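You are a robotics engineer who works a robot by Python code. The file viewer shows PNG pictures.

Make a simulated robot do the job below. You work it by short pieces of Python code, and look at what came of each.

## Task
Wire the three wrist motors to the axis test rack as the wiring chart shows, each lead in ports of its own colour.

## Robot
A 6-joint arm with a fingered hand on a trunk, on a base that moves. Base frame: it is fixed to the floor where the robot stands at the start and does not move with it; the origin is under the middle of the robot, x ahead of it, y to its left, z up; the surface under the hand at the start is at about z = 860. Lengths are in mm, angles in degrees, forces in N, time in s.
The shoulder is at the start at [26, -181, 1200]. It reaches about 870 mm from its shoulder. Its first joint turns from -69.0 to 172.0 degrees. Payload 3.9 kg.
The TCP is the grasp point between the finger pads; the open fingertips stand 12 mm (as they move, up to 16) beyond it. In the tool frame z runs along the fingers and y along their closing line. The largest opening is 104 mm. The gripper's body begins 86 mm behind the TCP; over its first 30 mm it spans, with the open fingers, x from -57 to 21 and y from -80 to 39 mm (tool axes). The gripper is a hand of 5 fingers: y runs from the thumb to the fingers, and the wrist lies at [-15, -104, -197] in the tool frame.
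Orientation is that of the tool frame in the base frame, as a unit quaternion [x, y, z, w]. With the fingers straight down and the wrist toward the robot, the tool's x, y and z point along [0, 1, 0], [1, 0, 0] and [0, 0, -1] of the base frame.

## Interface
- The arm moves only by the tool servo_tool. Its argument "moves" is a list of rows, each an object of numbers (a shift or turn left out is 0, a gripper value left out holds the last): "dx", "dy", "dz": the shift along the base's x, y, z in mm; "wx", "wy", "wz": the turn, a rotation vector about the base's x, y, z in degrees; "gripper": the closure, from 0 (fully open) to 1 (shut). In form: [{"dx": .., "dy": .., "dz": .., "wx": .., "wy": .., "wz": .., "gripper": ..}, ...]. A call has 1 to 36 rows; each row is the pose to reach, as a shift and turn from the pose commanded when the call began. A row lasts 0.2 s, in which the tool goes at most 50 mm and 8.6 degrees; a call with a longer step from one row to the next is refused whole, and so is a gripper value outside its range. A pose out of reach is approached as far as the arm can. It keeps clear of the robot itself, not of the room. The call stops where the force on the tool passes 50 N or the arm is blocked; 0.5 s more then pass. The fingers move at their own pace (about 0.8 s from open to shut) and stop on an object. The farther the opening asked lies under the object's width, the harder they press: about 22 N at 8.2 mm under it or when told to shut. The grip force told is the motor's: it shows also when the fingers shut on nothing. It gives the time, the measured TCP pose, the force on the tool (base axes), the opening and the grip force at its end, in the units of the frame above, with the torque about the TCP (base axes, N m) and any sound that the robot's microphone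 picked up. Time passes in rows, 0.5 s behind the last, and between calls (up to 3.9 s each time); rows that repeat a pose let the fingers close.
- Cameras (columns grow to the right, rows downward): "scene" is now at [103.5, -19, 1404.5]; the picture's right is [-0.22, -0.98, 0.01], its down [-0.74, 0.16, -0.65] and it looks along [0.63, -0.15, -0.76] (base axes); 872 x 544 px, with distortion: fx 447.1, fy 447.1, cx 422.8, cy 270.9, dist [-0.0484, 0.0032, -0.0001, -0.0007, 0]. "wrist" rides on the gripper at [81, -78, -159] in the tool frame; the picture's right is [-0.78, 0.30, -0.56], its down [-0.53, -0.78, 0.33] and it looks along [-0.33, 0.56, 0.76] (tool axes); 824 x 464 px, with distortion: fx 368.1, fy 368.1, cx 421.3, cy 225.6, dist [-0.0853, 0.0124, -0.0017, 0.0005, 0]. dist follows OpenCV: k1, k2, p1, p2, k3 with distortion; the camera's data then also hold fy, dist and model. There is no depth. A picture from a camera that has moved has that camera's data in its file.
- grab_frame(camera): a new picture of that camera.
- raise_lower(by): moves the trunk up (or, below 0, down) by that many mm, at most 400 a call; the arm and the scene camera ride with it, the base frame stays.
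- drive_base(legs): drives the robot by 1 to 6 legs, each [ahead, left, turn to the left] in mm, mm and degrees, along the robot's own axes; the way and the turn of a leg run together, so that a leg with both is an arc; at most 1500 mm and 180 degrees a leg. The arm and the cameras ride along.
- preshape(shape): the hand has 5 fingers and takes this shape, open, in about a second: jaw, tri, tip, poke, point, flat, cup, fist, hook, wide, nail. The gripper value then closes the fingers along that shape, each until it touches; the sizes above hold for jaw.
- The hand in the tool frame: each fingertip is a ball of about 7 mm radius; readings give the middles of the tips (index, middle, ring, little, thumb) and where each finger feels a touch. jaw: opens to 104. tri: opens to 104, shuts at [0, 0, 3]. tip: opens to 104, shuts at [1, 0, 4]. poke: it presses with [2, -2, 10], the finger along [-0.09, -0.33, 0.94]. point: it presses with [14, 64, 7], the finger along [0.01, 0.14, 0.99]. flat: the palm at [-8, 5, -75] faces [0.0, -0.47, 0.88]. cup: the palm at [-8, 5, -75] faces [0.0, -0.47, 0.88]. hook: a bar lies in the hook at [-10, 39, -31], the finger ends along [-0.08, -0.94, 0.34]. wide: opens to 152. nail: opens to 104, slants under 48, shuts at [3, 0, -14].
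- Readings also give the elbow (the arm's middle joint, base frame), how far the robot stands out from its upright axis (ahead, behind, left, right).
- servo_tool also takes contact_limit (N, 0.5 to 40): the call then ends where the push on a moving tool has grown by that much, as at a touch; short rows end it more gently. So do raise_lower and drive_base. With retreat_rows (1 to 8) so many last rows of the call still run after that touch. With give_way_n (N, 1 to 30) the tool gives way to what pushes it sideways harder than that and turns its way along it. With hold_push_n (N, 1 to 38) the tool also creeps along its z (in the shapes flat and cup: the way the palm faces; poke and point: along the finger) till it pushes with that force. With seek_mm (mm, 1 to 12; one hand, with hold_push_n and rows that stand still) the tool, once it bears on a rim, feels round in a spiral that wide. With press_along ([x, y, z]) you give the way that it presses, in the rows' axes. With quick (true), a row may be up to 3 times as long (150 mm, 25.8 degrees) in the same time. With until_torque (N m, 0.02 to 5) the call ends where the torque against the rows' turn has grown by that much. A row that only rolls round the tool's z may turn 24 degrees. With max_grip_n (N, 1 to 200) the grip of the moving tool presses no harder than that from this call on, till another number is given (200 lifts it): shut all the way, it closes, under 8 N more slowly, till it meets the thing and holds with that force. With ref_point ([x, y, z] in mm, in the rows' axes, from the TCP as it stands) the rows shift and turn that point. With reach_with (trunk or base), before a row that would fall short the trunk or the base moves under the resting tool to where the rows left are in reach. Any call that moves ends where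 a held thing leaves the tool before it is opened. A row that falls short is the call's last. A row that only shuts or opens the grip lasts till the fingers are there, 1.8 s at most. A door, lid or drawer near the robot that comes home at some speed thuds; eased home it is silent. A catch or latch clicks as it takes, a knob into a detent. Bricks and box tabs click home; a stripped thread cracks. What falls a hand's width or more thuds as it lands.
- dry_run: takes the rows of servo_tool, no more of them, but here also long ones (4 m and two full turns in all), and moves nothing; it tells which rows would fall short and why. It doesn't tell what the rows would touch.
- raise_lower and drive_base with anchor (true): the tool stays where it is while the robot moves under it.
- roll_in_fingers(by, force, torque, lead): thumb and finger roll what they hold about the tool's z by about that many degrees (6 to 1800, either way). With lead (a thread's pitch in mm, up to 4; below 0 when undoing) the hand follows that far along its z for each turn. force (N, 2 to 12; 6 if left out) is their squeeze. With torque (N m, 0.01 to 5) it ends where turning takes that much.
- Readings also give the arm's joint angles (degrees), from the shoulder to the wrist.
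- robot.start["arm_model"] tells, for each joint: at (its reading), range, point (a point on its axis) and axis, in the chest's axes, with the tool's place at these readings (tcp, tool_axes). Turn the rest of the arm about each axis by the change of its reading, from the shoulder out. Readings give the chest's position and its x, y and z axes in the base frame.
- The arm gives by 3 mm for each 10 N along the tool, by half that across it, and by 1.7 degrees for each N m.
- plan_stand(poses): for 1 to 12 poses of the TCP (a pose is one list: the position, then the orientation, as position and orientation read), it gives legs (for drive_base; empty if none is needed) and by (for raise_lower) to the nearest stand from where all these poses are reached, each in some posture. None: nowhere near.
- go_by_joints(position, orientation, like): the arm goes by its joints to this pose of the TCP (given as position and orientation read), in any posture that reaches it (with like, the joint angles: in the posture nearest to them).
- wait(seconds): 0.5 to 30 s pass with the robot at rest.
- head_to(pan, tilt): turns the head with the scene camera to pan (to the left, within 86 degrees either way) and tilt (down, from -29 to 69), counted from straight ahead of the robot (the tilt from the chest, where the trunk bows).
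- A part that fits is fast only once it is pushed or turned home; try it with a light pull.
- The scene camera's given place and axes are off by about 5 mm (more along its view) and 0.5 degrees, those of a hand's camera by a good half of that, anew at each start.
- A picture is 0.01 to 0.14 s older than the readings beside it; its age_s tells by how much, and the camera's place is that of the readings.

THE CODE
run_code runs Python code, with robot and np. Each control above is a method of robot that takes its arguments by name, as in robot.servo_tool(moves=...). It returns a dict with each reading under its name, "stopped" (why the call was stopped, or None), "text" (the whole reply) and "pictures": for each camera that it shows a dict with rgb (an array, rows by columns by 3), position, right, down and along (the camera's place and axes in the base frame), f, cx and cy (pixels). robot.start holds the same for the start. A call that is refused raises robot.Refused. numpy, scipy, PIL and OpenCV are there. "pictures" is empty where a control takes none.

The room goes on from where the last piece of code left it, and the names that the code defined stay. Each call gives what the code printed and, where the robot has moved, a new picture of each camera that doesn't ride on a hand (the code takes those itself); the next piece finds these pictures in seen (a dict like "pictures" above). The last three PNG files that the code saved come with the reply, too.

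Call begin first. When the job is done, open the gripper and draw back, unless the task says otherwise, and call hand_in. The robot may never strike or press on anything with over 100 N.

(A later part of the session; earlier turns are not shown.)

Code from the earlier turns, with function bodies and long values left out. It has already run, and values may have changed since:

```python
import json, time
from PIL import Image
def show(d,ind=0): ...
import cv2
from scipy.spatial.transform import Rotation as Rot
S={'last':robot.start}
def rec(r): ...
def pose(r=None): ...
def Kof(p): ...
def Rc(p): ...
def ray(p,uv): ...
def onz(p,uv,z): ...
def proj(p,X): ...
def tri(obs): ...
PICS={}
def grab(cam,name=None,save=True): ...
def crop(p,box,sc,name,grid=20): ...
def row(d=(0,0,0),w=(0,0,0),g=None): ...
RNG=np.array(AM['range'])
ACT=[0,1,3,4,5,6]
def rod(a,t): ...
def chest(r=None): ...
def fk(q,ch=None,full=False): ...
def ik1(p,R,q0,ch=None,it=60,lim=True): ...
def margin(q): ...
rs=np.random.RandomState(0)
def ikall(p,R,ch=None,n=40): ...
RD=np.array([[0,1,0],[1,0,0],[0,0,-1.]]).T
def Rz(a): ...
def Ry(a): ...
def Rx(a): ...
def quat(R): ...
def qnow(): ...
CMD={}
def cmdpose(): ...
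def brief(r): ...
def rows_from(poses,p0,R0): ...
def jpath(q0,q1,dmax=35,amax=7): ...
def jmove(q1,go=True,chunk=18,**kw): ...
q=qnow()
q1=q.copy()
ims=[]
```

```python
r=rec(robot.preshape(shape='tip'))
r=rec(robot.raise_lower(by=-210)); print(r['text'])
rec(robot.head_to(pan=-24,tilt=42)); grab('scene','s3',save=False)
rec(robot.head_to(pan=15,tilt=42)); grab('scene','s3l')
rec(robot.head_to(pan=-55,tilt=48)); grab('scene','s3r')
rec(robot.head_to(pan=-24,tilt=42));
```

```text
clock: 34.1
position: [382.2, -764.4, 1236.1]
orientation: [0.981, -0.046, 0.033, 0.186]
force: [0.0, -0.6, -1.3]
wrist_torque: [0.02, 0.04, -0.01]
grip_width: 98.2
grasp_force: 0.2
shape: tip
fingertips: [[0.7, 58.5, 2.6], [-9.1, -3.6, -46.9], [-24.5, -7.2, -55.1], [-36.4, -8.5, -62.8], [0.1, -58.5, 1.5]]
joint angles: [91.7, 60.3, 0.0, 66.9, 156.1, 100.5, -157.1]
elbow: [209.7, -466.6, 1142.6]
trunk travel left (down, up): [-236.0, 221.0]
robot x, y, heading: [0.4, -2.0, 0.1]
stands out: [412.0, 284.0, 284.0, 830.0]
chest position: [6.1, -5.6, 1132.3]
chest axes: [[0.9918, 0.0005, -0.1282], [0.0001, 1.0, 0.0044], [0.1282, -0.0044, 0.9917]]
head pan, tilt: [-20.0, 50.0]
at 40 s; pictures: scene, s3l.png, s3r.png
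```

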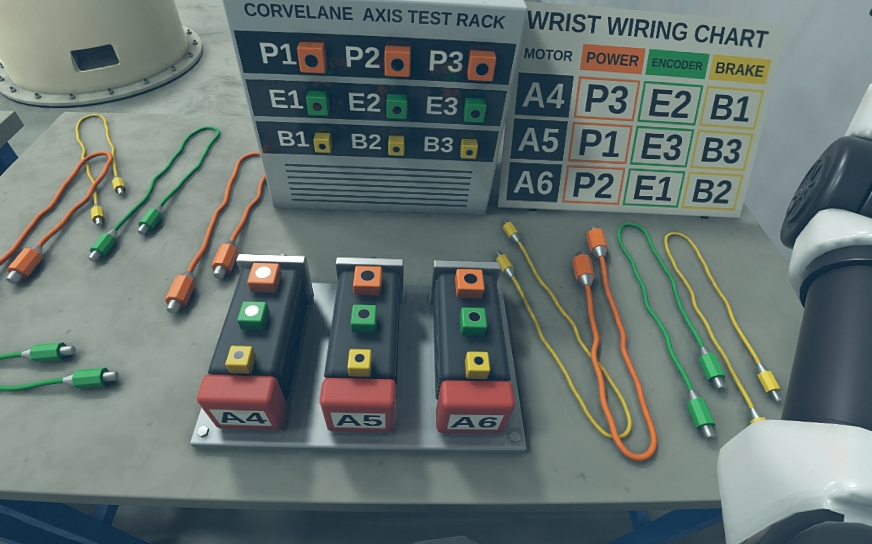

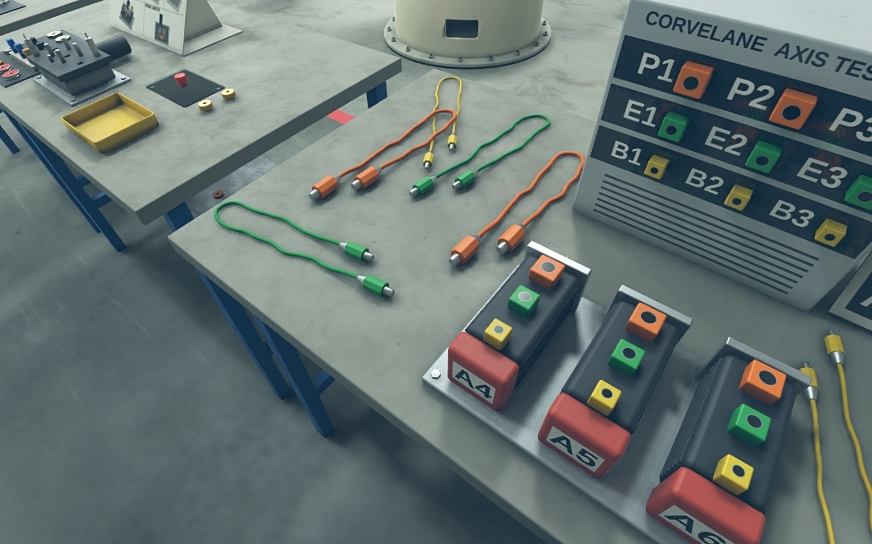

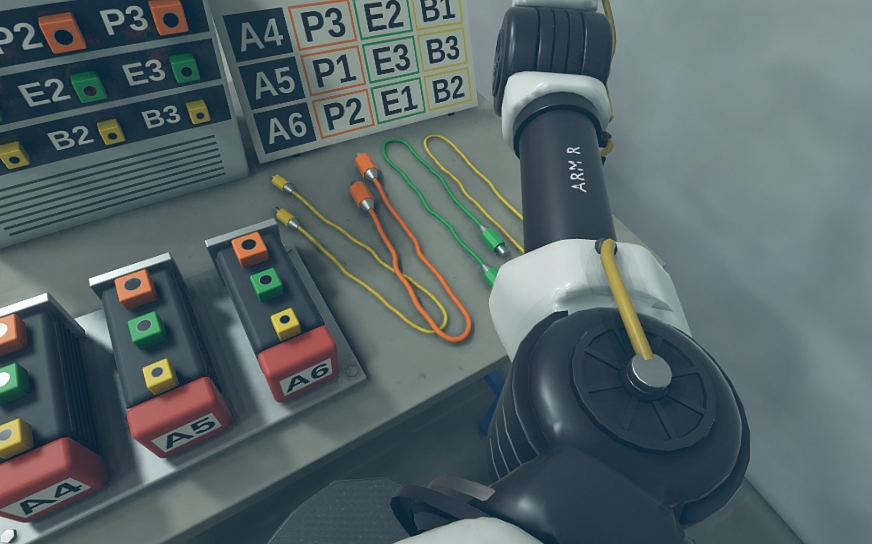

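```python
from scipy import ndimage as ndi
def hole(p,uv,rad=9,col=None,dbg=False):
    # centroid of the non-coloured disc enclosed by the coloured face
    x,y=int(round(uv[0])),int(round(uv[1])); R_=int(rad)+4; sc=4
    H,W=p['rgb'].shape[:2]
    if x-R_<0 or y-R_<0 or x+R_>=W or y+R_>=H: return None
    c=cv2.resize(p['rgb'][y-R_:y+R_+1,x-R_:x+R_+1].astype(np.float32),None,fx=sc,fy=sc,interpolation=cv2.INTER_CUBIC)
    r,g,b=c[...,0],c[...,1],c[...,2]
    s={'P':r-b,'E':g-r,'B':(r+g)/2-b}[col]
    cy=cx=(R_+.5)*sc-.5
    yy,xx=np.mgrid[:s.shape[0],:s.shape[1]]; d=np.hypot(xx-cx,yy-cy)
    near=d<3*sc
    lo=s[near].min(); i=np.argmin(np.where(near,s+d*.3,1e9)); iy,ix=np.unravel_index(i,s.shape)
    hi=np.percentile(s[d<rad*sc],65)
    if hi-lo<20: return None
    m=s<(lo+hi)/2; L,n=ndi.label(m); k=L[iy,ix]
    if k==0: return None
    mm=L==k
    if mm[0].any() or mm[-1].any() or mm[:,0].any() or mm[:,-1].any(): return None
    mm=ndi.binary_fill_holes(mm)
    return np.array([(xx[mm].mean()+.5)/sc-.5+x-R_,(yy[mm].mean()+.5)/sc-.5+y-R_,np.sqrt(mm.sum()/np.pi)/sc])
g2=dict(P1=(360,165),P2=(422,167),P3=(484.5,169.5),E1=(364,192.5),E2=(422,195),E3=(481,197),B1=(367,217),B2=(422,219.5),B3=(477.5,222),
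 PA4=(326,318),PA5=(398.5,321.5),PA6=(472,325),EA4=(320,346),EA5=(395.5,350.5),EA6=(472,354.5),BA4=(312.5,378),BA5=(392,382.5),BA6=(472.5,387))
g3=dict(P1=(310,61),P2=(397,65),P3=(482,69),E1=(316,106),E2=(396,110),E3=(475,114),B1=(321,145),B2=(396,149),B3=(469,152),
 PA4=(263,272),PA5=(367,275),PA6=(470,278),EA4=(252,311),EA5=(364,314),EA6=(474,317),BA4=(239,355),BA5=(359,358),BA6=(478,360))
PORT={}
TH=np.radians(-23.9); 
def T(X):  # base -> table axes
    X=np.array(X,float); c,s=np.cos(TH),np.sin(TH); return np.stack([c*X[...,0]+s*X[...,1],-s*X[...,0]+c*X[...,1],X[...,2]],-1)
def B(X):
    X=np.array(X,float); c,s=np.cos(TH),np.sin(TH); return np.stack([c*X[...,0]-s*X[...,1],s*X[...,0]+c*X[...,1],X[...,2]],-1)
for k in g2:
    a=hole(PICS['s2'],g2[k],8,k[0]);b=hole(PICS['s3'],g3[k],11,k[0])
    X,e=tri([(PICS['s2'],a[:2] if a is not None else g2[k]),(PICS['s3'],b[:2] if b is not None else g3[k])]);PORT[k]=X
    print(k,X,T(X),e,None if b is None else round(2*b[2]*np.linalg.norm(X-PICS['s3']['position'])/447,1))
```

```text
P1 [ 659.41 -141.56 1100.59] [ 660.22  137.73 1100.59] [[0.7, -0.0], [-1.0, 0.0]] 17.3
P2 [ 616.85 -232.93 1101.52] [ 658.32   36.95 1101.52] [[0.6, 0.1], [-0.8, -0.1]] 16.5
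P3 [ 576.6  -323.95 1101.3 ] [ 658.4   -62.57 1101.3 ] [[0.7, 0.2], [-0.9, -0.3]] 16.5
E1 [ 659.48 -141.19 1042.31] [ 660.13  138.1  1042.31] [[0.7, -0.0], [-0.9, 0.0]] 12.7
E2 [ 617.86 -232.52 1043.22] [ 659.08   37.73 1043.22] [[0.6, 0.1], [-0.8, -0.1]] 12.4
E3 [ 576.22 -323.17 1044.06] [ 657.74  -62.01 1044.06] [[0.7, 0.2], [-0.9, -0.3]] 13.1
B1 [ 659.52 -140.94  984.26] [660.07 138.34 984.26] [[0.6, -0.0], [-0.8, 0.0]] 8.6
B2 [ 617.43 -232.06  985.66] [658.5   37.99 985.66] [[0.6, 0.1], [-0.8, -0.1]] 8.5
B3 [ 576.38 -322.94  986.24] [657.79 -61.74 986.24] [[0.6, 0.2], [-0.8, -0.3]] 8.3
PA4 [496.29 -24.2  947.83] [463.54 178.95 947.83] [[0.6, -0.2], [-0.8, 0.3]] 15.5
PA5 [ 445.59 -130.22  953.13] [460.15  61.47 953.13] [[0.8, 0.1], [-1.1, -0.1]] 13.7
PA6 [ 395.58 -233.2   959.1 ] [456.14 -52.94 959.1 ] [[0.6, 0.4], [-0.8, -0.5]] 13.3
EA4 [450.28  -3.07 944.34] [412.91 179.62 944.34] [[0.5, -0.3], [-0.7, 0.4]] 13.3
EA5 [ 397.66 -109.52  953.06] [407.94  60.98 953.06] [[0.8, 0.1], [-1.2, -0.1]] 11.8
EA6 [ 347.1  -211.82  961.49] [403.15 -53.03 961.49] [[0.5, 0.4], [-0.8, -0.6]] 11.5
BA4 [404.13  18.49 940.02] [361.99 180.64 940.02] [[0.4, -0.3], [-0.6, 0.5]] 10.6
BA5 [350.37 -89.01 951.9 ] [356.39  60.57 951.9 ] [[0.9, 0.1], [-1.3, -0.1]] 9.5
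BA6 [ 298.16 -189.96  966.15] [349.56 -52.88 966.15] [[0.4, 0.5], [-0.7, -0.8]] 9.0
at 40 s; pictures: none, as the robot has not moved
```

```python
def basepose(): return np.array(S['last']['robot x, y, heading'],float)
def drive_to(u,v,hd,**kw):  # table axes; hd relative to table's u
    b=basepose(); tgt=B([u,v,0])[:2]; h=np.radians(b[2]); d=tgt-b[:2]
    a=np.cos(h)*d[0]+np.sin(h)*d[1]; l=-np.sin(h)*d[0]+np.cos(h)*d[1]; turn=hd+np.degrees(TH)-b[2]
    legs=[]
    if np.hypot(a,l)>3: legs.append([float(a),float(l),0])
    if abs(turn)>.7: legs.append([0,0,float(turn)])
    if kw.pop('turn_first',False) and len(legs)==2:
        h=np.radians(b[2]+turn); a=np.cos(h)*d[0]+np.sin(h)*d[1]; l=-np.sin(h)*d[0]+np.cos(h)*d[1]
        legs=[[0,0,float(turn)],[float(a),float(l),0]]
    if not legs: return S['last']
    r=rec(robot.drive_base(legs=legs,**kw)); brief(r); b=basepose(); print('base',b,'table',T([b[0],b[1],0])[:2],round(b[2]-np.degrees(TH),1)); return r
def look(X,name=None,save=False):
    cp,cR=chest(); d=cR.T@(np.array(X,float)-(cp+cR@[110,0,200]))
    rec(robot.head_to(pan=float(np.clip(np.degrees(np.arctan2(d[1],d[0])),-85,85)),tilt=float(np.clip(np.degrees(np.arctan2(-d[2],np.hypot(d[0],d[1]))),-28,68))))
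    return grab('scene',name,save)
r=rec(robot.raise_lower(by=90)); brief(r)
r=drive_to(-10,270,20)
look(B([520,60,980]),'s4')
look(B([560,420,870]),'s4l',True)
look(B([520,60,980]))
print(r['text'])
```

```text
pos [384.9, -765.9, 1324.5] q [89.7, 56.7, 0.0, 62.6, 152.1, 97.9, -156.5] F [-0.9, 0.2, 0.7] T [0.01, -0.02, -0.03] w 98.2 gf 0.0
pos [430.9, -535.6, 1326.5] q [89.8, 56.7, 0.0, 62.6, 152.0, 97.9, -156.6] F [0.1, 0.4, -0.1] T [0.0, -0.02, 0.02] w 98.2 gf 0.0
base [100.5 252.5  -4. ] table [-10.42 271.57] 19.9
clock: 44.5
position: [430.9, -535.6, 1326.5]
orientation: [0.979, -0.078, 0.025, 0.185]
force: [0.1, 0.4, -0.1]
wrist_torque: [0.0, -0.02, 0.02]
grip_width: 98.2
grasp_force: 0.0
shape: tip
fingertips: [[0.7, 58.5, 2.6], [-9.1, -3.6, -46.9], [-24.5, -7.2, -55.1], [-36.4, -8.5, -62.8], [0.1, -58.5, 1.5]]
joint angles: [89.8, 56.7, 0.0, 62.6, 152.0, 97.9, -156.6]
elbow: [275.4, -219.4, 1239.1]
trunk travel left (down, up): [-325.0, 133.0]
robot x, y, heading: [100.5, 252.5, -4.0]
stands out: [413.0, 318.0, 289.0, 831.0]
chest position: [83.0, 249.0, 1221.4]
chest axes: [[0.9966, -0.0675, -0.0483], [0.0678, 0.9977, 0.0046], [0.0479, -0.0079, 0.9988]]
head pan, tilt: [-23.9, 42.0]
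at 49 s; pictures: scene, s4l.png
```

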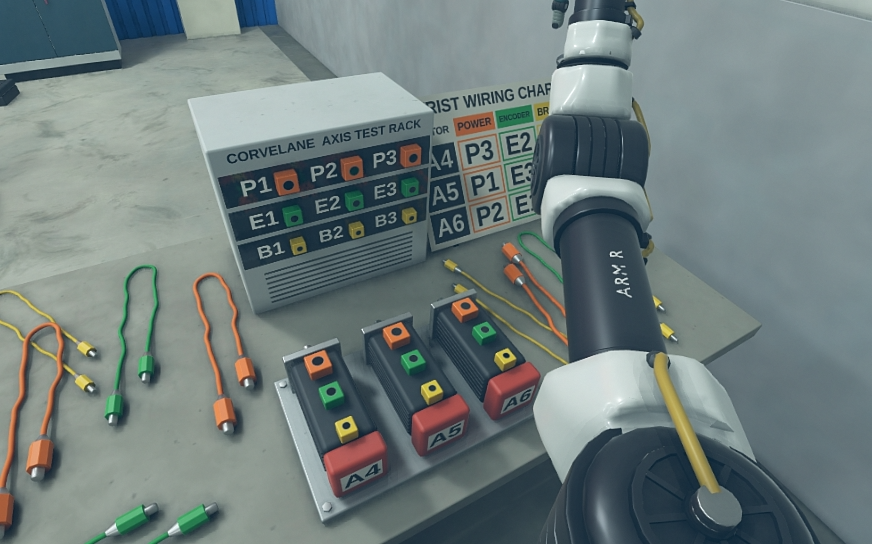

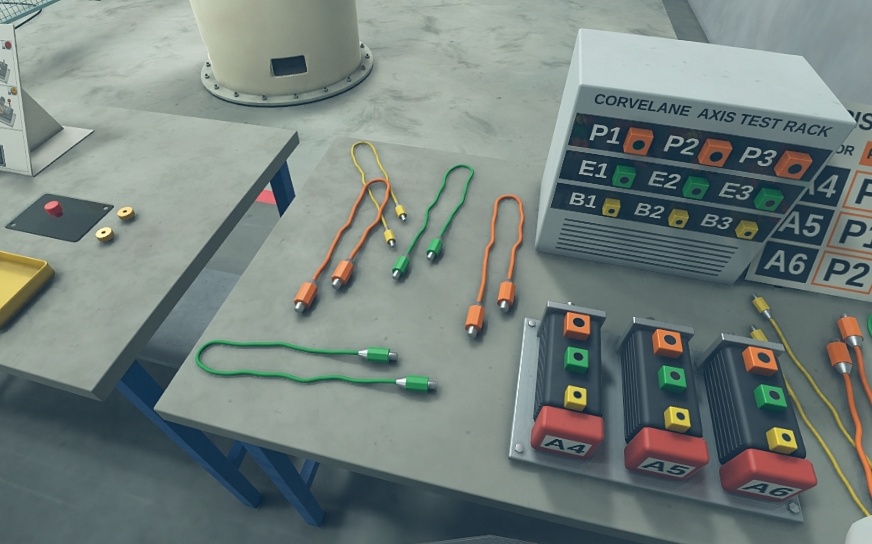

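```python
from scipy.optimize import least_squares
g4=dict(P1=(289,185),P2=(353,170),P3=(413,158),E1=(295,218),E2=(356,202),E3=(412,189),B1=(300,248),B2=(358,232),B3=(411,217),
 PA4=(317,360),PA5=(396,331),PA6=(465,306),EA4=(330,391),EA5=(413,358),EA6=(484,330),BA4=(346,426),BA5=(432,388),BA6=(506,355))
OBS=[]
for nm,g,rad in [('s2',g2,8),('s3',g3,11),('s4',g4,10)]:
    for k in g:
        h=hole(PICS[nm],g[k],rad,k[0])
        if h is not None: OBS.append((nm,k,h[:2],h[2]))
        else: print('miss',nm,k)
for k in PORT: PORT[k]=tri([(PICS[n],uv) for n,kk,uv,_ in OBS if kk==k])[0]
for nm in ['s4l','s3l','s3r','look1','look2','s1']:
    for k in PORT:
        uv=proj(PICS[nm],PORT[k])
        if (PORT[k]-PICS[nm]['position'])@PICS[nm]['along']<100: continue
        h=hole(PICS[nm],uv,10,k[0]) if 0<uv[0]<872 and 0<uv[1]<544 else None
        if h is not None and np.linalg.norm(h[:2]-uv)<4: OBS.append((nm,k,h[:2],h[2]))
print(len(OBS))
def corr(p,x):
    R=Rc(p); Rn=R@Rot.from_rotvec(np.radians(x[3:6])).as_matrix(); o=dict(p); o['position']=p['position']+R@x[:3]; o['right'],o['down'],o['along']=Rn.T; return o
KEYS=list(PORT)
def res(x):
    X=dict(zip(KEYS,x[6:].reshape(-1,3))); cs={n:corr(PICS[n],x[:6]) for n in set(o[0] for o in OBS)}
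    return np.r_[np.concatenate([(proj(cs[n],X[k])-uv)/.3 for n,k,uv,_ in OBS]),x[:3]/5,x[3:6]/.5]
s=least_squares(res,np.r_[np.zeros(6),np.concatenate([PORT[k] for k in KEYS])],loss='soft_l1')
print(s.x[:6],np.sqrt(np.diag(np.linalg.inv(s.jac.T@s.jac)))[:9], np.std(s.fun[:-6])*.3)
CS=s.x[:6].copy()
for k,X in zip(KEYS,s.x[6:].reshape(-1,3)): PORT[k]=X; print(k,X,T(X))
e=s.fun[:-6].reshape(-1,2)*.3
for n in sorted(set(o[0] for o in OBS)):
    m=np.array([o[0]==n for o in OBS]); print(n,m.sum(),e[m].mean(0),e[m].std(0))
```

```text
68
[ 0.81  1.76 -6.86 -0.16  0.46 -0.06] [0.56 1.15 0.82 0.04 0.04 0.06 1.11 0.61 1.52] 0.03707211703943719
P1 [ 649.48 -143.96 1103.59] [ 652.12  131.51 1103.59]
P2 [ 609.34 -235.67 1103.62] [ 652.57   31.41 1103.62]
P3 [ 569.36 -327.2  1103.61] [ 653.1   -68.47 1103.61]
E1 [ 649.55 -143.94 1045.42] [ 652.16  131.56 1045.42]
E2 [ 609.22 -235.31 1045.81] [ 652.32   31.68 1045.81]
E3 [ 569.11 -327.02 1045.83] [ 652.8   -68.4  1045.83]
B1 [ 649.58 -144.    987.34] [652.22 131.52 987.34]
B2 [ 609.28 -235.48  987.66] [652.44  31.56 987.66]
B3 [ 569.34 -327.24  987.49] [653.1  -68.52 987.49]
PA4 [482.39 -27.22 957.01] [452.05 170.55 957.01]
PA5 [ 436.23 -132.56  957.15] [452.53  55.54 957.15]
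PA6 [ 390.36 -238.08  956.89] [453.34 -59.51 956.89]
EA4 [434.84  -6.4  956.79] [400.15 170.33 956.79]
EA5 [ 388.7  -111.8   956.94] [400.67  55.27 956.94]
EA6 [ 342.51 -217.07  957.14] [401.09 -59.69 957.14]
BA4 [387.07  14.41 957.  ] [348.04 169.99 957.  ]
BA5 [341.03 -90.99 956.93] [348.66  54.97 956.93]
BA6 [ 294.91 -196.33  957.09] [349.17 -60.01 957.09]
look2 5 [ 0.   -0.01] [0.02 0.02]
s1 9 [-0.02 -0.  ] [0.02 0.04]
s2 18 [0.01 0.01] [0.06 0.04]
s3 18 [-0. -0.] [0.03 0.03]
s4 18 [-0. -0.] [0.02 0.03]
at 49 s; pictures: none, as the robot has not moved
```

```python
d=PORT['P1']+PORT['E1']+PORT['B1']-PORT['P3']-PORT['E3']-PORT['B3']+PORT['PA4']+PORT['EA4']+PORT['BA4']-PORT['PA6']-PORT['EA6']-PORT['BA6']
TH=np.arctan2(d[1],d[0])-np.pi/2; print(np.degrees(TH))
for k in PORT: print(k,T(PORT[k]))
RAW={}
for n in PICS:
    if PICS[n]['rgb'].shape[1]==872: RAW[n]=PICS[n]; PICS[n]=corr(PICS[n],CS)
CW=np.zeros(6)
def grab(cam,name=None,save=True):
    p0=robot.grab_frame(camera=cam)['pictures'][cam]
    p0['tcp']=pose(); p0['tips']=np.array(S['last']['fingertips'])
    p=corr(p0,CS if cam=='scene' else CW)
    if name:
        RAW[name]=p0; PICS[name]=p
        if save: Image.fromarray(p['rgb']).save(name+'.png')
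    return p
crop(PICS['s4l'],(340,270,540,410),6,'c1',10)
crop(PICS['s4l'],(280,180,460,330),6,'c2',10)
crop(PICS['s3'],(480,210,800,470),4,'c3',20)
```

```text
-23.64032950915679
P1 [ 652.71  128.56 1103.59]
P2 [ 652.71   28.45 1103.62]
P3 [ 652.79  -71.43 1103.61]
E1 [ 652.75  128.61 1045.42]
E2 [ 652.45   28.73 1045.81]
E3 [ 652.49  -71.36 1045.83]
B1 [652.81 128.56 987.34]
B2 [652.57  28.6  987.66]
B3 [652.78 -71.48 987.49]
PA4 [452.82 168.5  957.01]
PA5 [452.78  53.49 957.15]
PA6 [453.07 -61.57 956.89]
EA4 [400.92 168.51 956.79]
EA5 [400.91  53.45 956.94]
EA6 [400.81 -61.51 957.14]
BA4 [348.81 168.41 957.  ]
BA5 [348.9   53.39 956.93]
BA6 [348.89 -61.6  957.09]
at 49 s; pictures: c1.png, c2.png, c3.png
```

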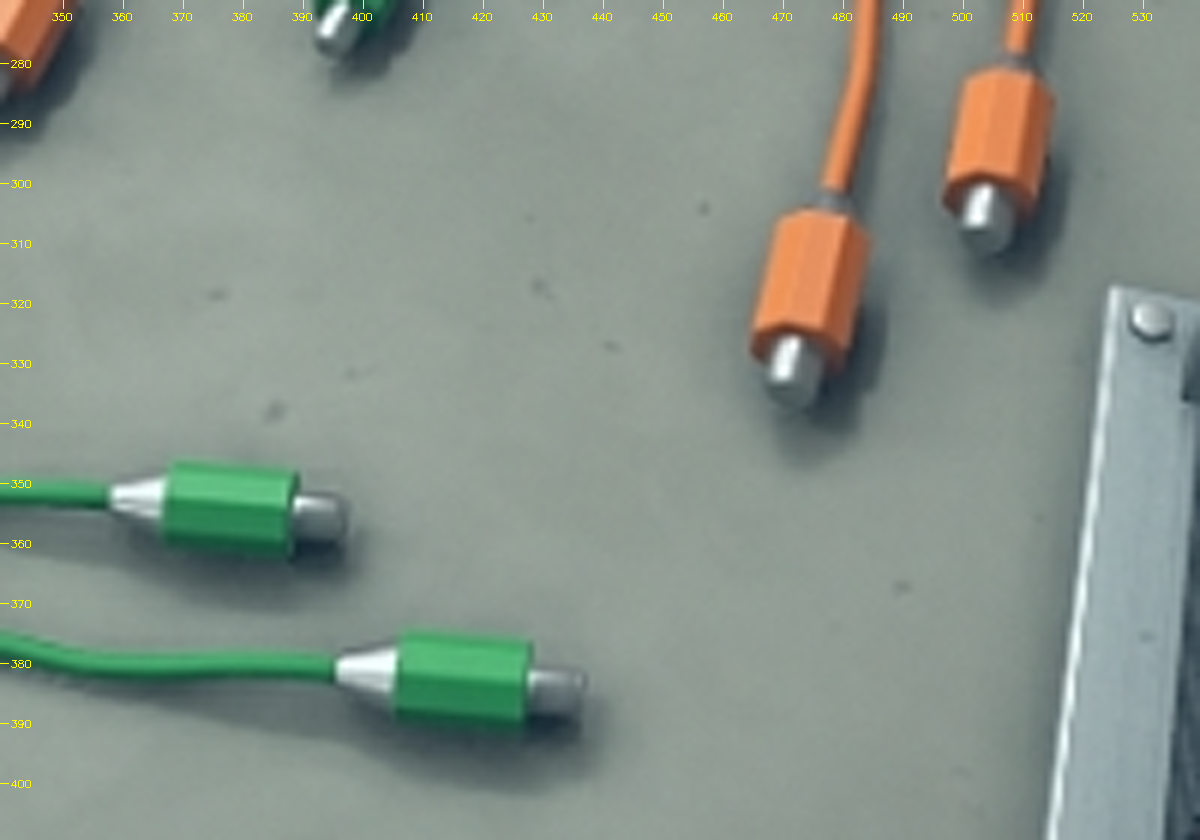

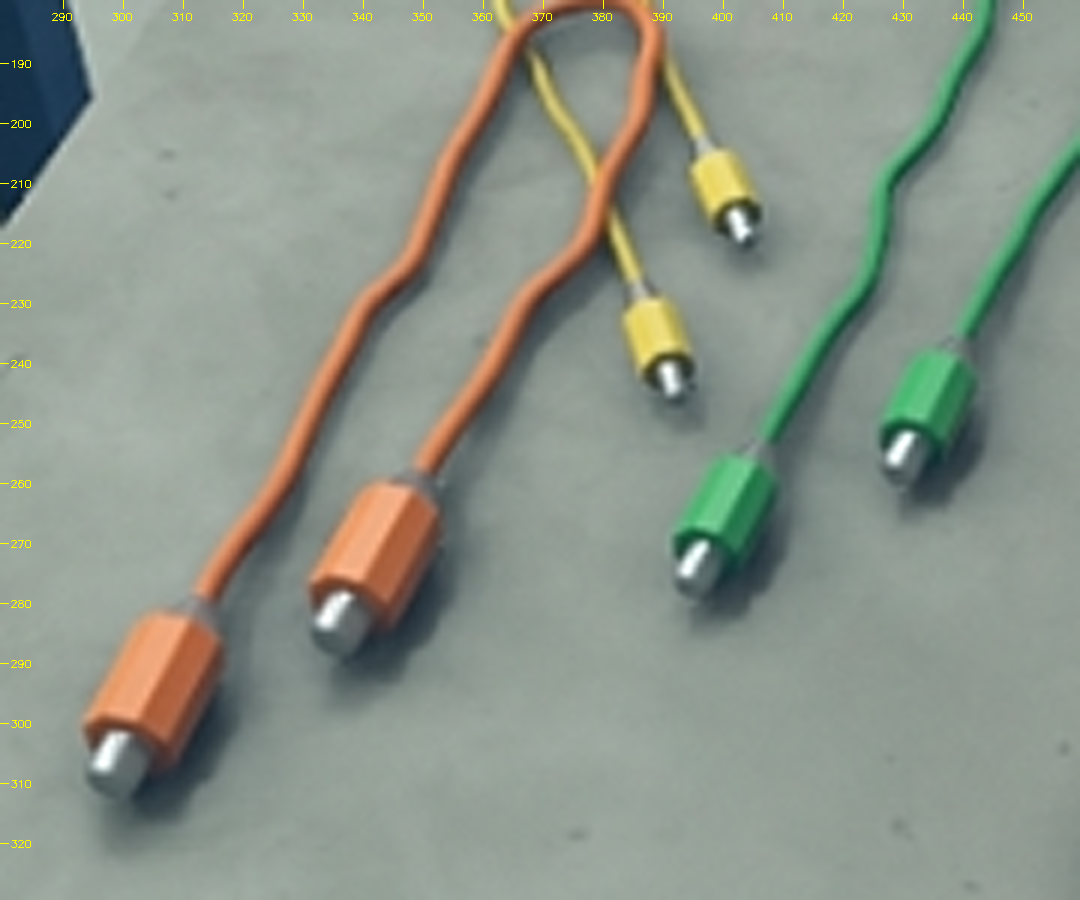

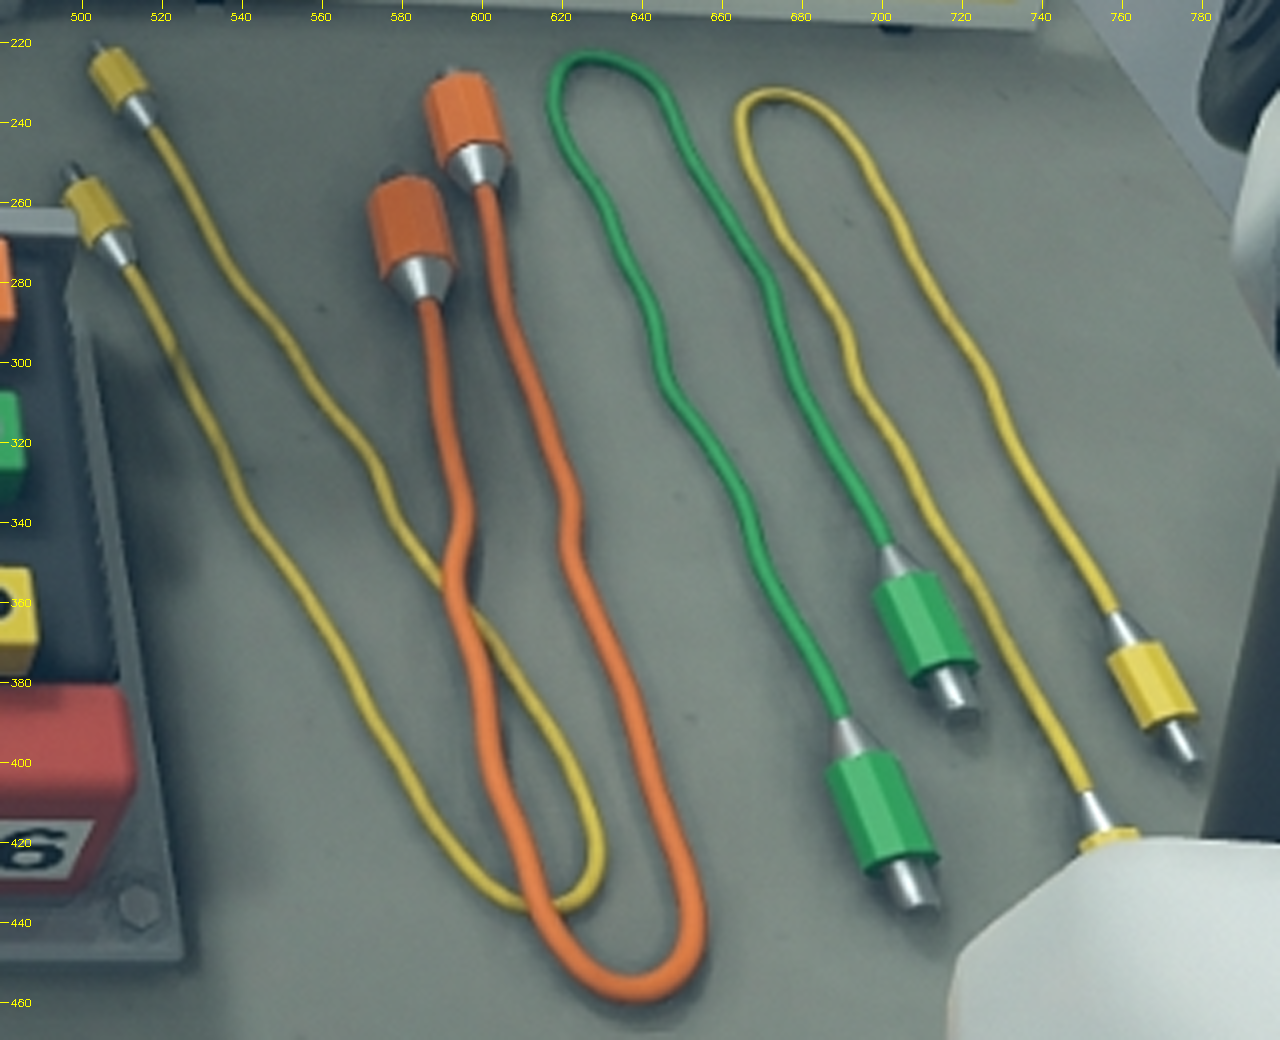

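```python
def cscore(im,col):
    im=im.astype(np.float32); r,g,b=im[...,0],im[...,1],im[...,2]; s=r+g+b+30
    if col=='P': return (r-g)/s*3+.1
    if col=='E': return (g-(r+b)/2)/s*3-.1
    return (np.minimum(r,g)-b)/s*3+.1
def frame_from(a,up=(0,0,1)):
    a=np.array(a,float);a/=np.linalg.norm(a); s=np.cross(up,a); s/=np.linalg.norm(s); return np.array([a,s,np.cross(a,s)]).T
def prism(c,R,L,W,n=8,x0=None):
    t=(np.arange(n)+.5)*2*np.pi/n; r=W/2/np.cos(np.pi/n)
    xs=(-L/2,L/2) if x0 is None else (x0,x0+L)
    V=np.array([[x,r*np.cos(a),r*np.sin(a)] for x in xs for a in t]); return V@R.T+c
def body_contour(p,uv,col,rad=30,sc=4,open_r=None):
    x,y=int(uv[0]),int(uv[1]); H,W=p['rgb'].shape[:2]
    x0,y0,x1,y1=max(x-rad,0),max(y-rad,0),min(x+rad,W),min(y+rad,H)
    c=cv2.resize(p['rgb'][y0:y1,x0:x1],None,fx=sc,fy=sc,interpolation=cv2.INTER_CUBIC); s=cscore(c,col)
    yy,xx=np.mgrid[:s.shape[0],:s.shape[1]]; d=np.hypot(xx-(uv[0]-x0+.5)*sc,yy-(uv[1]-y0+.5)*sc)
    hi=np.percentile(s[d<3*sc],70); lo=np.median(s)
    m=(s>(hi+lo)/2*.9).astype(np.uint8)
    k=int((open_r or 2.2)*sc); m=cv2.morphologyEx(m,cv2.MORPH_OPEN,cv2.getStructuringElement(cv2.MORPH_ELLIPSE,(2*k+1,2*k+1)))
    L,n=ndi.label(m)
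    if n==0: return None
    kk=L[np.unravel_index(np.argmin(np.where(m>0,d,1e9)),d.shape)]
    m2=(L==kk).astype(np.uint8); m2=cv2.dilate(m2,np.ones((5,5),np.uint8))&(s>(hi+lo)/2*.9)
    cs=cv2.findContours(m2.astype(np.uint8),cv2.RETR_EXTERNAL,cv2.CHAIN_APPROX_NONE)[0]; cs=max(cs,key=len)
    return (cs.reshape(-1,2)+.5)/sc-.5+[x0,y0]
DIRS=np.array([[np.cos(a),np.sin(a)] for a in np.arange(24)*np.pi/12])
def supp(P): return (P@DIRS.T).max(0)
# rough plug guesses from picture s2: colour, body pixel, pin-ward pixel
G={'o1a':('P',(119,322),(112,335)),'o1b':('P',(155,298),(147,311)),'o2a':('P',(265,322),(261,335)),'o2b':('P',(295,296),(291,309)),'o3a':('P',(566,309),(564,297)),'o3b':('P',(580,286),(578,275)),
 'g1a':('E',(177,367),(193,366)),'g1b':('E',(208,386),(225,385)),'g2a':('E',(207,285),(201,296)),'g2b':('E',(239,264),(234,274)),'g3a':('E',(642,428),(646,444)),'g3b':('E',(657,392),(661,407)),
 'y1a':('B',(201,259),(203,268)),'y1b':('B',(213,234),(216,242)),'y2a':('B',(504,303),(500,296)),'y2b':('B',(511,275),(508,268)),'y3a':('B',(688,442),(693,458)),'y3b':('B',(701,406),(706,420))}
PL={}
for k,(col,a,b) in G.items():
    c=onz(PICS['s2'],a,870); dd=onz(PICS['s2'],b,870)-c; yaw=np.degrees(np.arctan2(dd[1],dd[0]))
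    views=['s2','s3l','s4l','s4','s3','look1'] if T(c)[1]>0 else ['s2','s3','s3r','s4']
    ob=[]
    for n in views:
        uv=proj(PICS[n],c)
        if 20<uv[0]<852 and 20<uv[1]<524 and cscore(PICS[n]['rgb'][int(uv[1]),int(uv[0])],col)>.35:
            ct=body_contour(PICS[n],uv,col)
            if ct is not None: ob.append((n,supp(ct)))
    def res(x): return np.concatenate([supp(proj(PICS[n],prism(x[:3],Rz(x[3]),x[4],x[5])))-s for n,s in ob])
    s=least_squares(res,np.r_[c,yaw,32,20],loss='soft_l1',f_scale=.5)
    PL[k]=s.x; print(k,len(ob),T(s.x[:3]),'yawT %.1f'%((s.x[3]-np.degrees(TH))%360),s.x[4:],'rms %.2f'%np.std(s.fun))
```

```text
o1a 4 [470.84 571.54 871.81] yawT 180.2 [31.34 22.04] rms 0.42
o1b 6 [529.6  531.43 871.79] yawT 176.1 [31.82 22.75] rms 0.64
o2a 6 [490.27 302.47 872.05] yawT 177.5 [32.29 22.96] rms 0.58
o2b 6 [549.61 261.22 872.58] yawT 178.0 [30.89 23.35] rms 0.61
o3a 4 [ 553.74 -243.59  872.43] yawT 354.7 [25.81 23.96] rms 0.60
o3b 4 [ 611.33 -279.8   871.2 ] yawT 354.5 [24.42 24.4 ] rms 0.54
g1a 6 [393.08 426.9  871.09] yawT 277.0 [27.18 17.94] rms 0.48
g1b 6 [362.73 361.86 870.77] yawT 277.4 [27.72 17.93] rms 0.44
g2a 6 [571.64 442.17 868.08] yawT 174.6 [24.57 18.21] rms 0.42
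g2b 6 [627.88 396.3  867.86] yawT 173.8 [23.04 18.51] rms 0.43
g3a 2 [ 334.84 -332.52  868.49] yawT 179.1 [28.41 18.56] rms 0.22
g3b 3 [ 394.96 -371.83  869.31] yawT 178.4 [27.48 18.86] rms 0.26
y1a 6 [636.04 482.77 868.3 ] yawT 207.6 [15.31 16.28] rms 0.44
y1b 6 [706.95 481.77 868.61] yawT 211.6 [14.75 16.34] rms 0.47
y2a 4 [ 561.62 -130.29  867.03] yawT 18.1 [17.57 15.66] rms 0.67
y2b 4 [ 630.36 -148.61  868.25] yawT 17.7 [17.11 15.51] rms 0.32
y3a 2 [ 314.96 -400.52  869.11] yawT 176.1 [22.24 15.15] rms 0.78
y3b 2 [ 375.94 -441.4   867.54] yawT 177.5 [-22.   -15.76] rms 0.22
at 49 s; pictures: none, as the robot has not moved
```

```python
def ortho(p,z=863,ur=(220,960),vr=(-620,720),sc=1.0,name='map',grid=100):
    us=np.arange(ur[1],ur[0],-1/sc); vs=np.arange(vr[1],vr[0],-1/sc); V,U=np.meshgrid(vs,us)
    X=B(np.stack([U,V,np.full_like(U,z)],-1)).reshape(-1,3)
    Y=(X-p['position'])@Rc(p); x=Y[:,0]/Y[:,2];y=Y[:,1]/Y[:,2]; r2=x*x+y*y; k=p['dist']; f=1+k[0]*r2+k[1]*r2*r2
    mx=(p['f']*(x*f+2*k[2]*x*y+k[3]*(r2+2*x*x))+p['cx']); my=(p['fy']*(y*f+k[2]*(r2+2*y*y)+2*k[3]*x*y)+p['cy'])
    bad=(Y[:,2]<10)|(r2>3); mx[bad]=-10
    im=cv2.remap(p['rgb'],mx.reshape(U.shape).astype(np.float32),my.reshape(U.shape).astype(np.float32),cv2.INTER_CUBIC)
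    if grid:
        for u in range((ur[0]//grid+1)*grid,ur[1],grid):
            Yp=int((ur[1]-u)*sc); cv2.putText(im,str(u),(2,Yp+4),0,.4,(255,255,0),1)
            for v in range((vr[0]//grid+1)*grid,vr[1],grid): cv2.drawMarker(im,(int((vr[1]-v)*sc),Yp),(255,255,255),0,7,1)
        for v in range((vr[0]//grid+1)*grid,vr[1],grid): cv2.putText(im,str(v),(int((vr[1]-v)*sc)-14,12),0,.4,(255,255,0),1)
    if name: Image.fromarray(im).save(name+'.png')
    return im
ortho(PICS['s2'])
for nm,pts in dict(rackTL=[('s2',(300,123)),('s4',(205,152)),('s4l',(582,86))],rackTR=[('s2',(517,130)),('s4',(434,113)),('s4l',(856,124))],rackBL=[('s2',(329,255)),('s4',(254,313)),('s4l',(535,249))],chartTL=[('s2',(519,101)),('s3',(526,4))],chartTR=[('s2',(746,113)),('s3',(778,25))],chartBR=[('s2',(708,265)),('s3',(738,217)),('s3r',(477,105))],
  flA4=[('s2',(308,304)),('s4',(283,358)),('s4l',(547,303))],capA4=[('s2',(289,391)),('s4',(323,455)),('s4l',(542,407))],plate=[('s2',(279,435)),('s4',(322,521)),('s4l',(509,458))]).items():
    X,e=tri([(PICS[n],uv) for n,uv in pts]); print(nm,T(X),e)
```

```text
rackTL [ 673.64  220.88 1163.75] [[-0.4, 0.2], [2.7, -0.4], [-2.1, -0.6]]
rackTR [ 672.9  -115.63 1163.93] [[0.1, 1.0], [0.2, -1.8], [-1.4, 0.8]]
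rackBL [671.03 222.55 860.94] [[-0.4, -0.9], [1.0, 0.1], [-0.5, 0.6]]
chartTL [ 825.05 -143.28 1126.47] [[3.3, 1.5], [-4.2, -2.0]]
chartTR [ 853.71 -566.41 1115.55] [[-2.3, -1.6], [2.8, 1.7]]
chartBR [ 691.18 -562.26  860.75] [[-0.5, -0.3], [-0.0, -0.1], [0.7, 0.3]]
flA4 [486.48 208.03 943.33] [[-0.1, 0.1], [0.4, 0.1], [-0.3, -0.4]]
capA4 [334.69 203.66 937.59] [[-0.1, 0.2], [0.6, 0.3], [-0.3, -0.7]]
plate [294.31 226.87 864.32] [[-0.2, 0.1], [1.1, -0.0], [-0.7, -0.7]]
at 49 s; pictures: map.png
```

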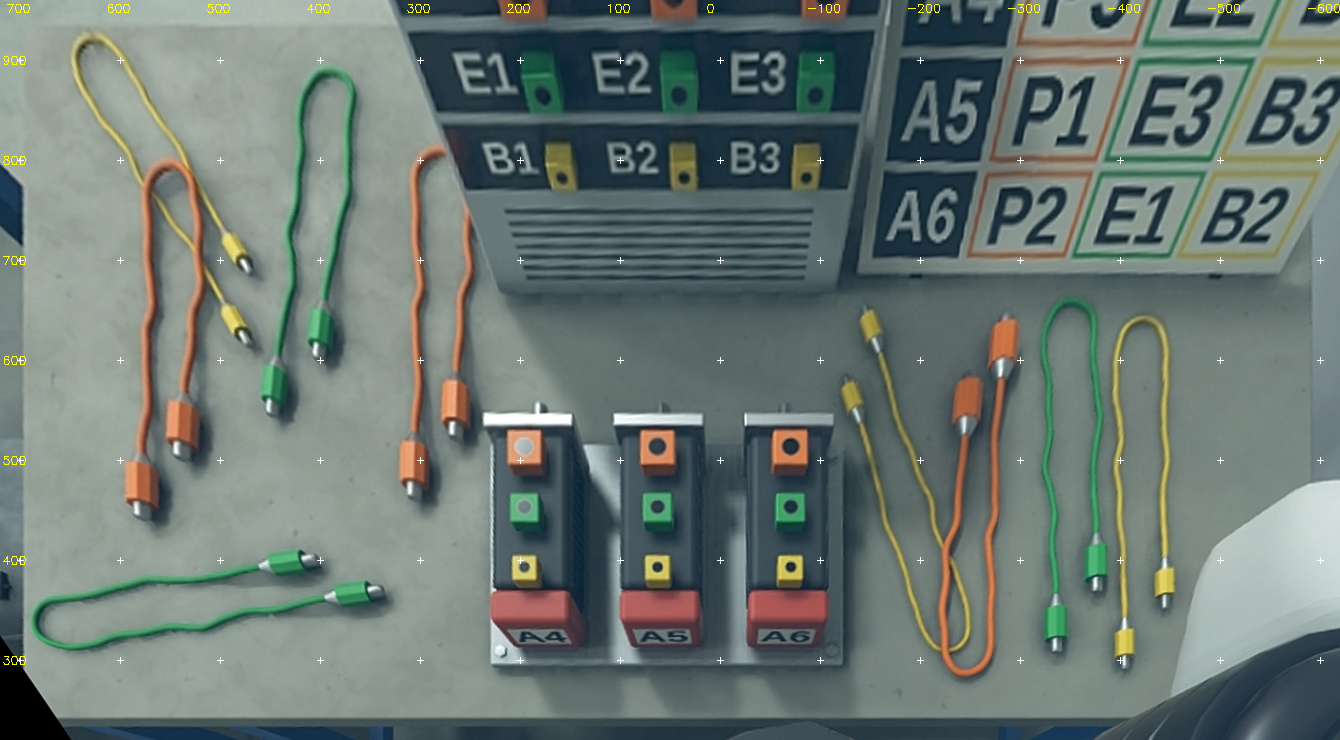

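```python
RT=Rz(np.degrees(TH))   # table->base
PO={k:T(v) for k,v in PORT.items()}
for i,v in zip('123',(128.55,28.55,-71.45)):
    for c,z in zip('PEB',(1103.6,1045.6,987.6)): PO[c+i]=np.array([652.7,v,z])
for m,v in zip(('A4','A5','A6'),(168.45,53.45,-61.55)):
    for c,u in zip('PEB',(452.9,400.9,348.9)): PO[c+m]=np.array([u,v,957.0])
def tpose(r=None):
    p,R=pose(r); return T(p),RT.T@R
def tbase():
    b=basepose(); t=T([b[0],b[1],0]); return np.array([t[0],t[1],b[2]-np.degrees(TH),S['last']['chest position'][2]])
ZS=[895,1132.3,1201.3,1221.4,1340,1352];XS=[70,5.7,-11.2,-17.3,-27.7,-28];PS=[23,7.37,3.66,2.77,.15,0]
def chestT(b):
    Rh=Rz(b[2]); return np.array([b[0],b[1],0])+Rh@np.array([np.interp(b[3],ZS,XS),0,b[3]]), Rh@Ry(np.interp(b[3],ZS,PS))
def chT():
    cp,cR=chest(); return T(cp),RT.T@cR
def grip_R(a,w,th,typ='P'):
    # a: pin direction; w: unit direction (perp. to a) in which the fingers point at th=0
    a=np.array(a,float);a/=np.linalg.norm(a);w=np.array(w,float);w=w-a*(w@a);w/=np.linalg.norm(w);t=np.radians(th)
    z=a*np.sin(t)+w*np.cos(t); x=(a*np.cos(t)-w*np.sin(t))*(1 if typ=='P' else -1)
    return np.array([x,np.cross(z,x),z]).T
def dirv(y): return np.array([np.cos(np.radians(y)),np.sin(np.radians(y)),0])
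def R_pick(yaw,th,typ='P'): return grip_R(dirv(yaw),[0,0,-1],th,typ)
def R_rack(roll,th,typ='P'): return grip_R([1,0,0],[0,np.sin(np.radians(roll)),-np.cos(np.radians(roll))],th,typ)  # roll>0: hand comes from the right
def R_mot(az,th,typ='P'): return grip_R([0,0,-1],dirv(az),th,typ)
BOX={'table':([244,-595,820],[940,700,860]),'rack':([672,-117,860],[900,222,1164]),'rackports':([652,-88,975],[672,145,1120]),'motors':([305,-102,860],[490,210,958]),
     'chart1':([690,-567,860],[900,-140,950]),'chart2':([740,-567,950],[900,-140,1040]),'chart3':([790,-567,1040],[900,-140,1125]),'wall':([-2000,-1400,0],[3000,-1150,3000])}
def sdbox(P,bx):
    lo,hi=np.array(bx[0],float),np.array(bx[1],float); d=np.abs(P-(lo+hi)/2)-(hi-lo)/2
    return np.linalg.norm(np.maximum(d,0),axis=-1)+np.minimum(d.max(-1),0)
def armsph(q,ch):
    p,R,pts,axs=fk(q,ch,True)
    sh,el=pts[1],pts[3]; w5=pts[4]+axs[4]*((pts[5]-pts[4])@axs[4]); w6=pts[5]; hb=p+R@np.array([-15,-60,-135.])
    P=[sh+(el-sh)*t for t in (.33,.66)]+[el]+[pts[4]+(w5-pts[4])*t for t in (0,.33,.66)]+[w5,w6,(w6+hb)/2,hb]
    return np.array(P),np.array([55,55,72,55,52,52,62,62,52,45.]),(p,R,pts,axs)
def jac(pp,pts,axs): return np.array([np.r_[np.cross(axs[i],pp-pts[i])/300,axs[i]] for i in ACT]).T
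def evalq(q,ch):
    P,r,(p,R,pts,axs)=armsph(q,ch); J=jac(p,pts,axs)
    cl=min((sdbox(P,b)-r).min() for b in BOX.values())
    Pc=(P[3:]-ch[0])@ch[1]; sc=(sdbox(Pc,([-150,-130,-400],[130,130,300]))-r[3:]).min()
    return dict(m=margin(q),cl=cl,sc=sc,sv=np.linalg.svd(J)[1][-1],det=np.linalg.det(J))
def stand(poses,n=30,umax=0,hd=(-60,70),zr=(1080,1345),seeds=None,verbose=4,vr=(-420,520)):
    out=[];k=len(poses)
    for it in range(n):
        q0=RNG[:,0]+(.15+.7*rs.rand(7))*(RNG[:,1]-RNG[:,0]) if seeds is None else np.array(seeds[it%len(seeds)],float)+(rs.randn(7)*8 if it>=len(seeds) else 0)
        b0=np.array([umax-50,np.clip(poses[0][0][1]+rs.uniform(-200,400),vr[0]+1,vr[1]-1),rs.uniform(*hd),rs.uniform(*zr)])
        def res(x):
            ch=chestT(x[:4]); o=[]
            for j,(p,R) in enumerate(poses):
                q=np.insert(x[4+6*j:10+6*j],2,0); P,r,(pp,RR,pts,axs)=armsph(q,ch)
                o+=[(pp-p)/2,np.degrees(Rot.from_matrix(RR@R.T).as_rotvec())*2]
                mg=np.minimum(q-RNG[:,0],RNG[:,1]-q)[ACT]; o.append(np.maximum(35-mg,0)/8)
                o.append([max(0,50-min((sdbox(P,b)-r).min() for b in BOX.values()))/8])
                Pc=(P[3:]-ch[0])@ch[1]; o.append([max(0,50-(sdbox(Pc,([-150,-130,-400],[130,130,300]))-r[3:]).min())/8])
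                o.append([max(0,.25-np.linalg.svd(jac(pp,pts,axs))[1][-1])*15])
                if j: o.append((x[4+6*j:10+6*j]-x[6*j-2:4+6*j])/150)
            o.append([x[2]/80]); return np.concatenate(o)
        lo=np.r_[-400,vr[0],hd[0],zr[0],np.tile(RNG[ACT,0],k)];hi=np.r_[umax,vr[1],hd[1],zr[1],np.tile(RNG[ACT,1],k)]
        qs=[];q=q0
        for p,R in poses: q,_=ik1(p,R,q,chestT(b0),25); qs.append(q[ACT])
        x0=np.clip(np.r_[b0,np.concatenate(qs)],lo+.01,hi-.01)
        s=least_squares(res,x0,bounds=(lo,hi),x_scale=np.r_[5,5,1,5,np.ones(6*k)],max_nfev=40,ftol=1e-3)
        out.append((s.cost,s.x))
    out.sort(key=lambda t:t[0]); keep=[]
    for c,x in out:
        if not any(np.abs(x[4:]-y[4:]).max()<50 for _,y in keep): keep.append((c,x))
    for c,x in keep[:verbose]:
        if c>40: continue
        print('  cost %.1f base'%c,np.round(x[:4]))
        for j in range(k):
            q=np.insert(x[4+6*j:10+6*j],2,0); e=evalq(q,chestT(x[:4])); print('      ',np.round(q),{a:round(float(b),2) for a,b in e.items()})
    return keep
t0=time.time()
for nm,p,R in [('pickP180',[500,300,872],R_pick(180,30)),('pickP0',[560,-200,872],R_pick(0,30)),('rackP0',PO['B2']-[15,0,0],R_rack(0,30)),('rackP40',PO['B2']-[15,0,0],R_rack(40,30)),('motP0',PO['EA5']+[0,0,15],R_mot(0,30))]:
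    print(nm); stand([(np.array(p,float),R)],n=12,verbose=3); print(time.time()-t0)
```

```text
pickP180
  cost 19.0 base [ -37.  236.   51. 1256.]
       [  7.  56.   0.  89. 100. -81. -31.] {'m': 34.29, 'cl': 3.49, 'sc': 300.2, 'sv': 0.24, 'det': -0.76}
  cost 19.7 base [ -25.  484.   26. 1116.]
       [-40. 117.   0.  75.  -9.  77.  89.] {'m': 25.71, 'cl': 3.54, 'sc': 353.82, 'sv': 0.25, 'det': -0.86}
  cost 20.4 base [ -28.  451.   55. 1345.]
       [-23.  61.   0.  44. -53.  82.  88.] {'m': 32.53, 'cl': 3.39, 'sc': 363.79, 'sv': 0.14, 'det': 0.61}
3.187246561050415
pickP0
  cost 19.3 base [ -16.  448.   21. 1262.]
       [  -9.   75.    0.   47. -133.   38.  -78.] {'m': 30.63, 'cl': 3.88, 'sc': 399.66, 'sv': 0.16, 'det': 0.28}
  cost 19.5 base [-120. -146.   23. 1345.]
       [ 38.   4.   0.  54. 139.  81. -57.] {'m': 25.34, 'cl': 3.65, 'sc': 190.28, 'sv': 0.24, 'det': 1.19}
  cost 19.6 base [-195.  -37.   70. 1345.]
       [ -33.   74.    0.   59. -137.   65.  -20.] {'m': 27.31, 'cl': 3.79, 'sc': 386.13, 'sv': 0.18, 'det': 0.51}
6.312655925750732
rackP0
  cost 0.0 base [ -24.  493.   -0. 1342.]
       [ 46.  13.   0.  45. -28. -61. 100.] {'m': 36.31, 'cl': 49.81, 'sc': 238.74, 'sv': 0.25, 'det': -1.08}
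  cost 0.2 base [ -45.  520.   17. 1080.]
       [ -7. 114.   0.  93.  63. -67. 138.] {'m': 33.27, 'cl': 49.81, 'sc': 324.68, 'sv': 0.22, 'det': 0.58}
  cost 1.6 base [ -96.  143.   16. 1345.]
       [ 50.   5.   0.  52. 140.  84. -69.] {'m': 23.65, 'cl': 49.86, 'sc': 238.71, 'sv': 0.23, 'det': 1.16}
10.203304052352905
rackP40
  cost 0.0 base [ -39.  382.   -0. 1321.]
       [ 51.  15.   0.  52.  12. -80. 100.] {'m': 35.07, 'cl': 49.81, 'sc': 260.26, 'sv': 0.25, 'det': -1.18}
  cost 0.0 base [  -0.  467.   11. 1264.]
       [  35.   56.    0.   58. -129.   80.  -87.] {'m': 34.95, 'cl': 49.82, 'sc': 352.28, 'sv': 0.26, 'det': 0.97}
  cost 0.2 base [ -31.  311.   21. 1080.]
       [  2. 115.   0.  82. -72.  62. -55.] {'m': 32.44, 'cl': 49.94, 'sc': 336.22, 'sv': 0.23, 'det': -0.62}
15.906819581985474
motP0
  cost 0.0 base [-193.  233.    0. 1265.]
       [  19.   12.    0.  108.   50.  -68. -103.] {'m': 35.0, 'cl': 50.45, 'sc': 126.18, 'sv': 0.37, 'det': -0.95}
  cost 0.0 base [-183.  180.    2. 1126.]
       [  35.   27.    0.  109. -120.   72.   89.] {'m': 34.99, 'cl': 49.97, 'sc': 214.67, 'sv': 0.37, 'det': 0.8}
  cost 0.0 base [-141.  469.  -15. 1330.]
       [ 36.  24.   0.  42. -92.  72.  17.] {'m': 39.83, 'cl': 49.73, 'sc': 241.74, 'sv': 0.25, 'det': 1.27}
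21.6626615524292
at 49 s; pictures: none, as the robot has not moved
```

```python
r=rec(robot.raise_lower(by=125)); brief(r)
q=qnow()
def pathinfo(q0,q1,n=12):
    ch=chT()
    for k in range(n+1):
        q=q0+(np.array(q1,float)-q0)*k/n; e=evalq(q,ch); print(np.round(q),np.round(fk(q,ch)[0]),{a:round(float(b),2) for a,b in e.items()})
qa=np.array([70,30,0,70,90,60,-100.])
pathinfo(q,qa,6); print()
pathinfo(qa,[70,30,0,70,70,-60,-60],12)
```

```text
pos [430.6, -537.3, 1449.3] q [88.0, 55.0, 0.0, 60.2, 150.3, 96.3, -155.6] F [0.5, 0.1, 0.2] T [0.01, 0.01, 0.03] w 98.2 gf 0.1
[  88.   55.    0.   60.  150.   96. -156.] [ 607. -318. 1450.] {'m': 13.7, 'cl': 324.04, 'sc': 353.12, 'sv': 0.23, 'det': 0.9}
[  85.   51.    0.   62.  140.   90. -146.] [ 630. -313. 1465.] {'m': 23.75, 'cl': 306.08, 'sc': 345.67, 'sv': 0.24, 'det': 0.96}
[  82.   47.    0.   63.  130.   84. -137.] [ 651. -300. 1484.] {'m': 30.8, 'cl': 289.11, 'sc': 338.4, 'sv': 0.24, 'det': 1.01}
[  79.   42.    0.   65.  120.   78. -128.] [ 669. -278. 1505.] {'m': 36.85, 'cl': 268.23, 'sc': 331.07, 'sv': 0.25, 'det': 1.04}
[  76.   38.    0.   67.  110.   72. -119.] [ 686. -246. 1525.] {'m': 42.9, 'cl': 248.19, 'sc': 323.47, 'sv': 0.24, 'det': 1.05}
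[  73.   34.    0.   68.  100.   66. -109.] [ 701. -205. 1544.] {'m': 48.95, 'cl': 229.69, 'sc': 315.37, 'sv': 0.24, 'det': 1.04}
[  70.   30.    0.   70.   90.   60. -100.] [ 714. -156. 1558.] {'m': 53.0, 'cl': 213.41, 'sc': 306.58, 'sv': 0.23, 'det': 1.0}

[  70.   30.    0.   70.   90.   60. -100.] [ 714. -156. 1558.] {'m': 53.0, 'cl': 213.41, 'sc': 306.58, 'sv': 0.23, 'det': 1.0}
[ 70.  30.   0.  70.  88.  50. -97.] [ 733. -132. 1583.] {'m': 53.0, 'cl': 213.41, 'sc': 306.58, 'sv': 0.2, 'det': 0.88}
[ 70.  30.   0.  70.  87.  40. -93.] [ 751. -103. 1602.] {'m': 53.0, 'cl': 213.41, 'sc': 306.58, 'sv': 0.17, 'det': 0.73}
[ 70.  30.   0.  70.  85.  30. -90.] [ 768.  -71. 1614.] {'m': 53.0, 'cl': 213.41, 'sc': 306.58, 'sv': 0.14, 'det': 0.56}
[ 70.  30.   0.  70.  83.  20. -87.] [ 782.  -36. 1620.] {'m': 53.0, 'cl': 213.41, 'sc': 306.58, 'sv': 0.09, 'det': 0.37}
[ 70.  30.   0.  70.  82.  10. -83.] [ 794.   -0. 1618.] {'m': 53.0, 'cl': 213.41, 'sc': 306.58, 'sv': 0.04, 'det': 0.17}
[ 70.  30.   0.  70.  80.   0. -80.] [ 804.   35. 1608.] {'m': 53.0, 'cl': 213.41, 'sc': 306.58, 'sv': 0.01, 'det': -0.04}
[ 70.  30.   0.  70.  78. -10. -77.] [ 810.   69. 1593.] {'m': 53.0, 'cl': 213.41, 'sc': 306.58, 'sv': 0.06, 'det': -0.24}
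[ 70.  30.   0.  70.  77. -20. -73.] [ 813.   99. 1571.] {'m': 53.0, 'cl': 213.41, 'sc': 306.58, 'sv': 0.12, 'det': -0.44}
[ 70.  30.   0.  70.  75. -30. -70.] [ 812.  126. 1543.] {'m': 53.0, 'cl': 213.41, 'sc': 306.58, 'sv': 0.17, 'det': -0.62}
[ 70.  30.   0.  70.  73. -40. -67.] [ 806.  148. 1512.] {'m': 53.0, 'cl': 213.41, 'sc': 306.58, 'sv': 0.21, 'det': -0.78}
[ 70.  30.   0.  70.  72. -50. -63.] [ 797.  164. 1478.] {'m': 53.0, 'cl': 213.41, 'sc': 306.58, 'sv': 0.25, 'det': -0.91}
[ 70.  30.   0.  70.  70. -60. -60.] [ 784.  174. 1442.] {'m': 53.0, 'cl': 213.41, 'sc': 306.58, 'sv': 0.27, 'det': -1.01}
at 51 s; pictures: scene
```

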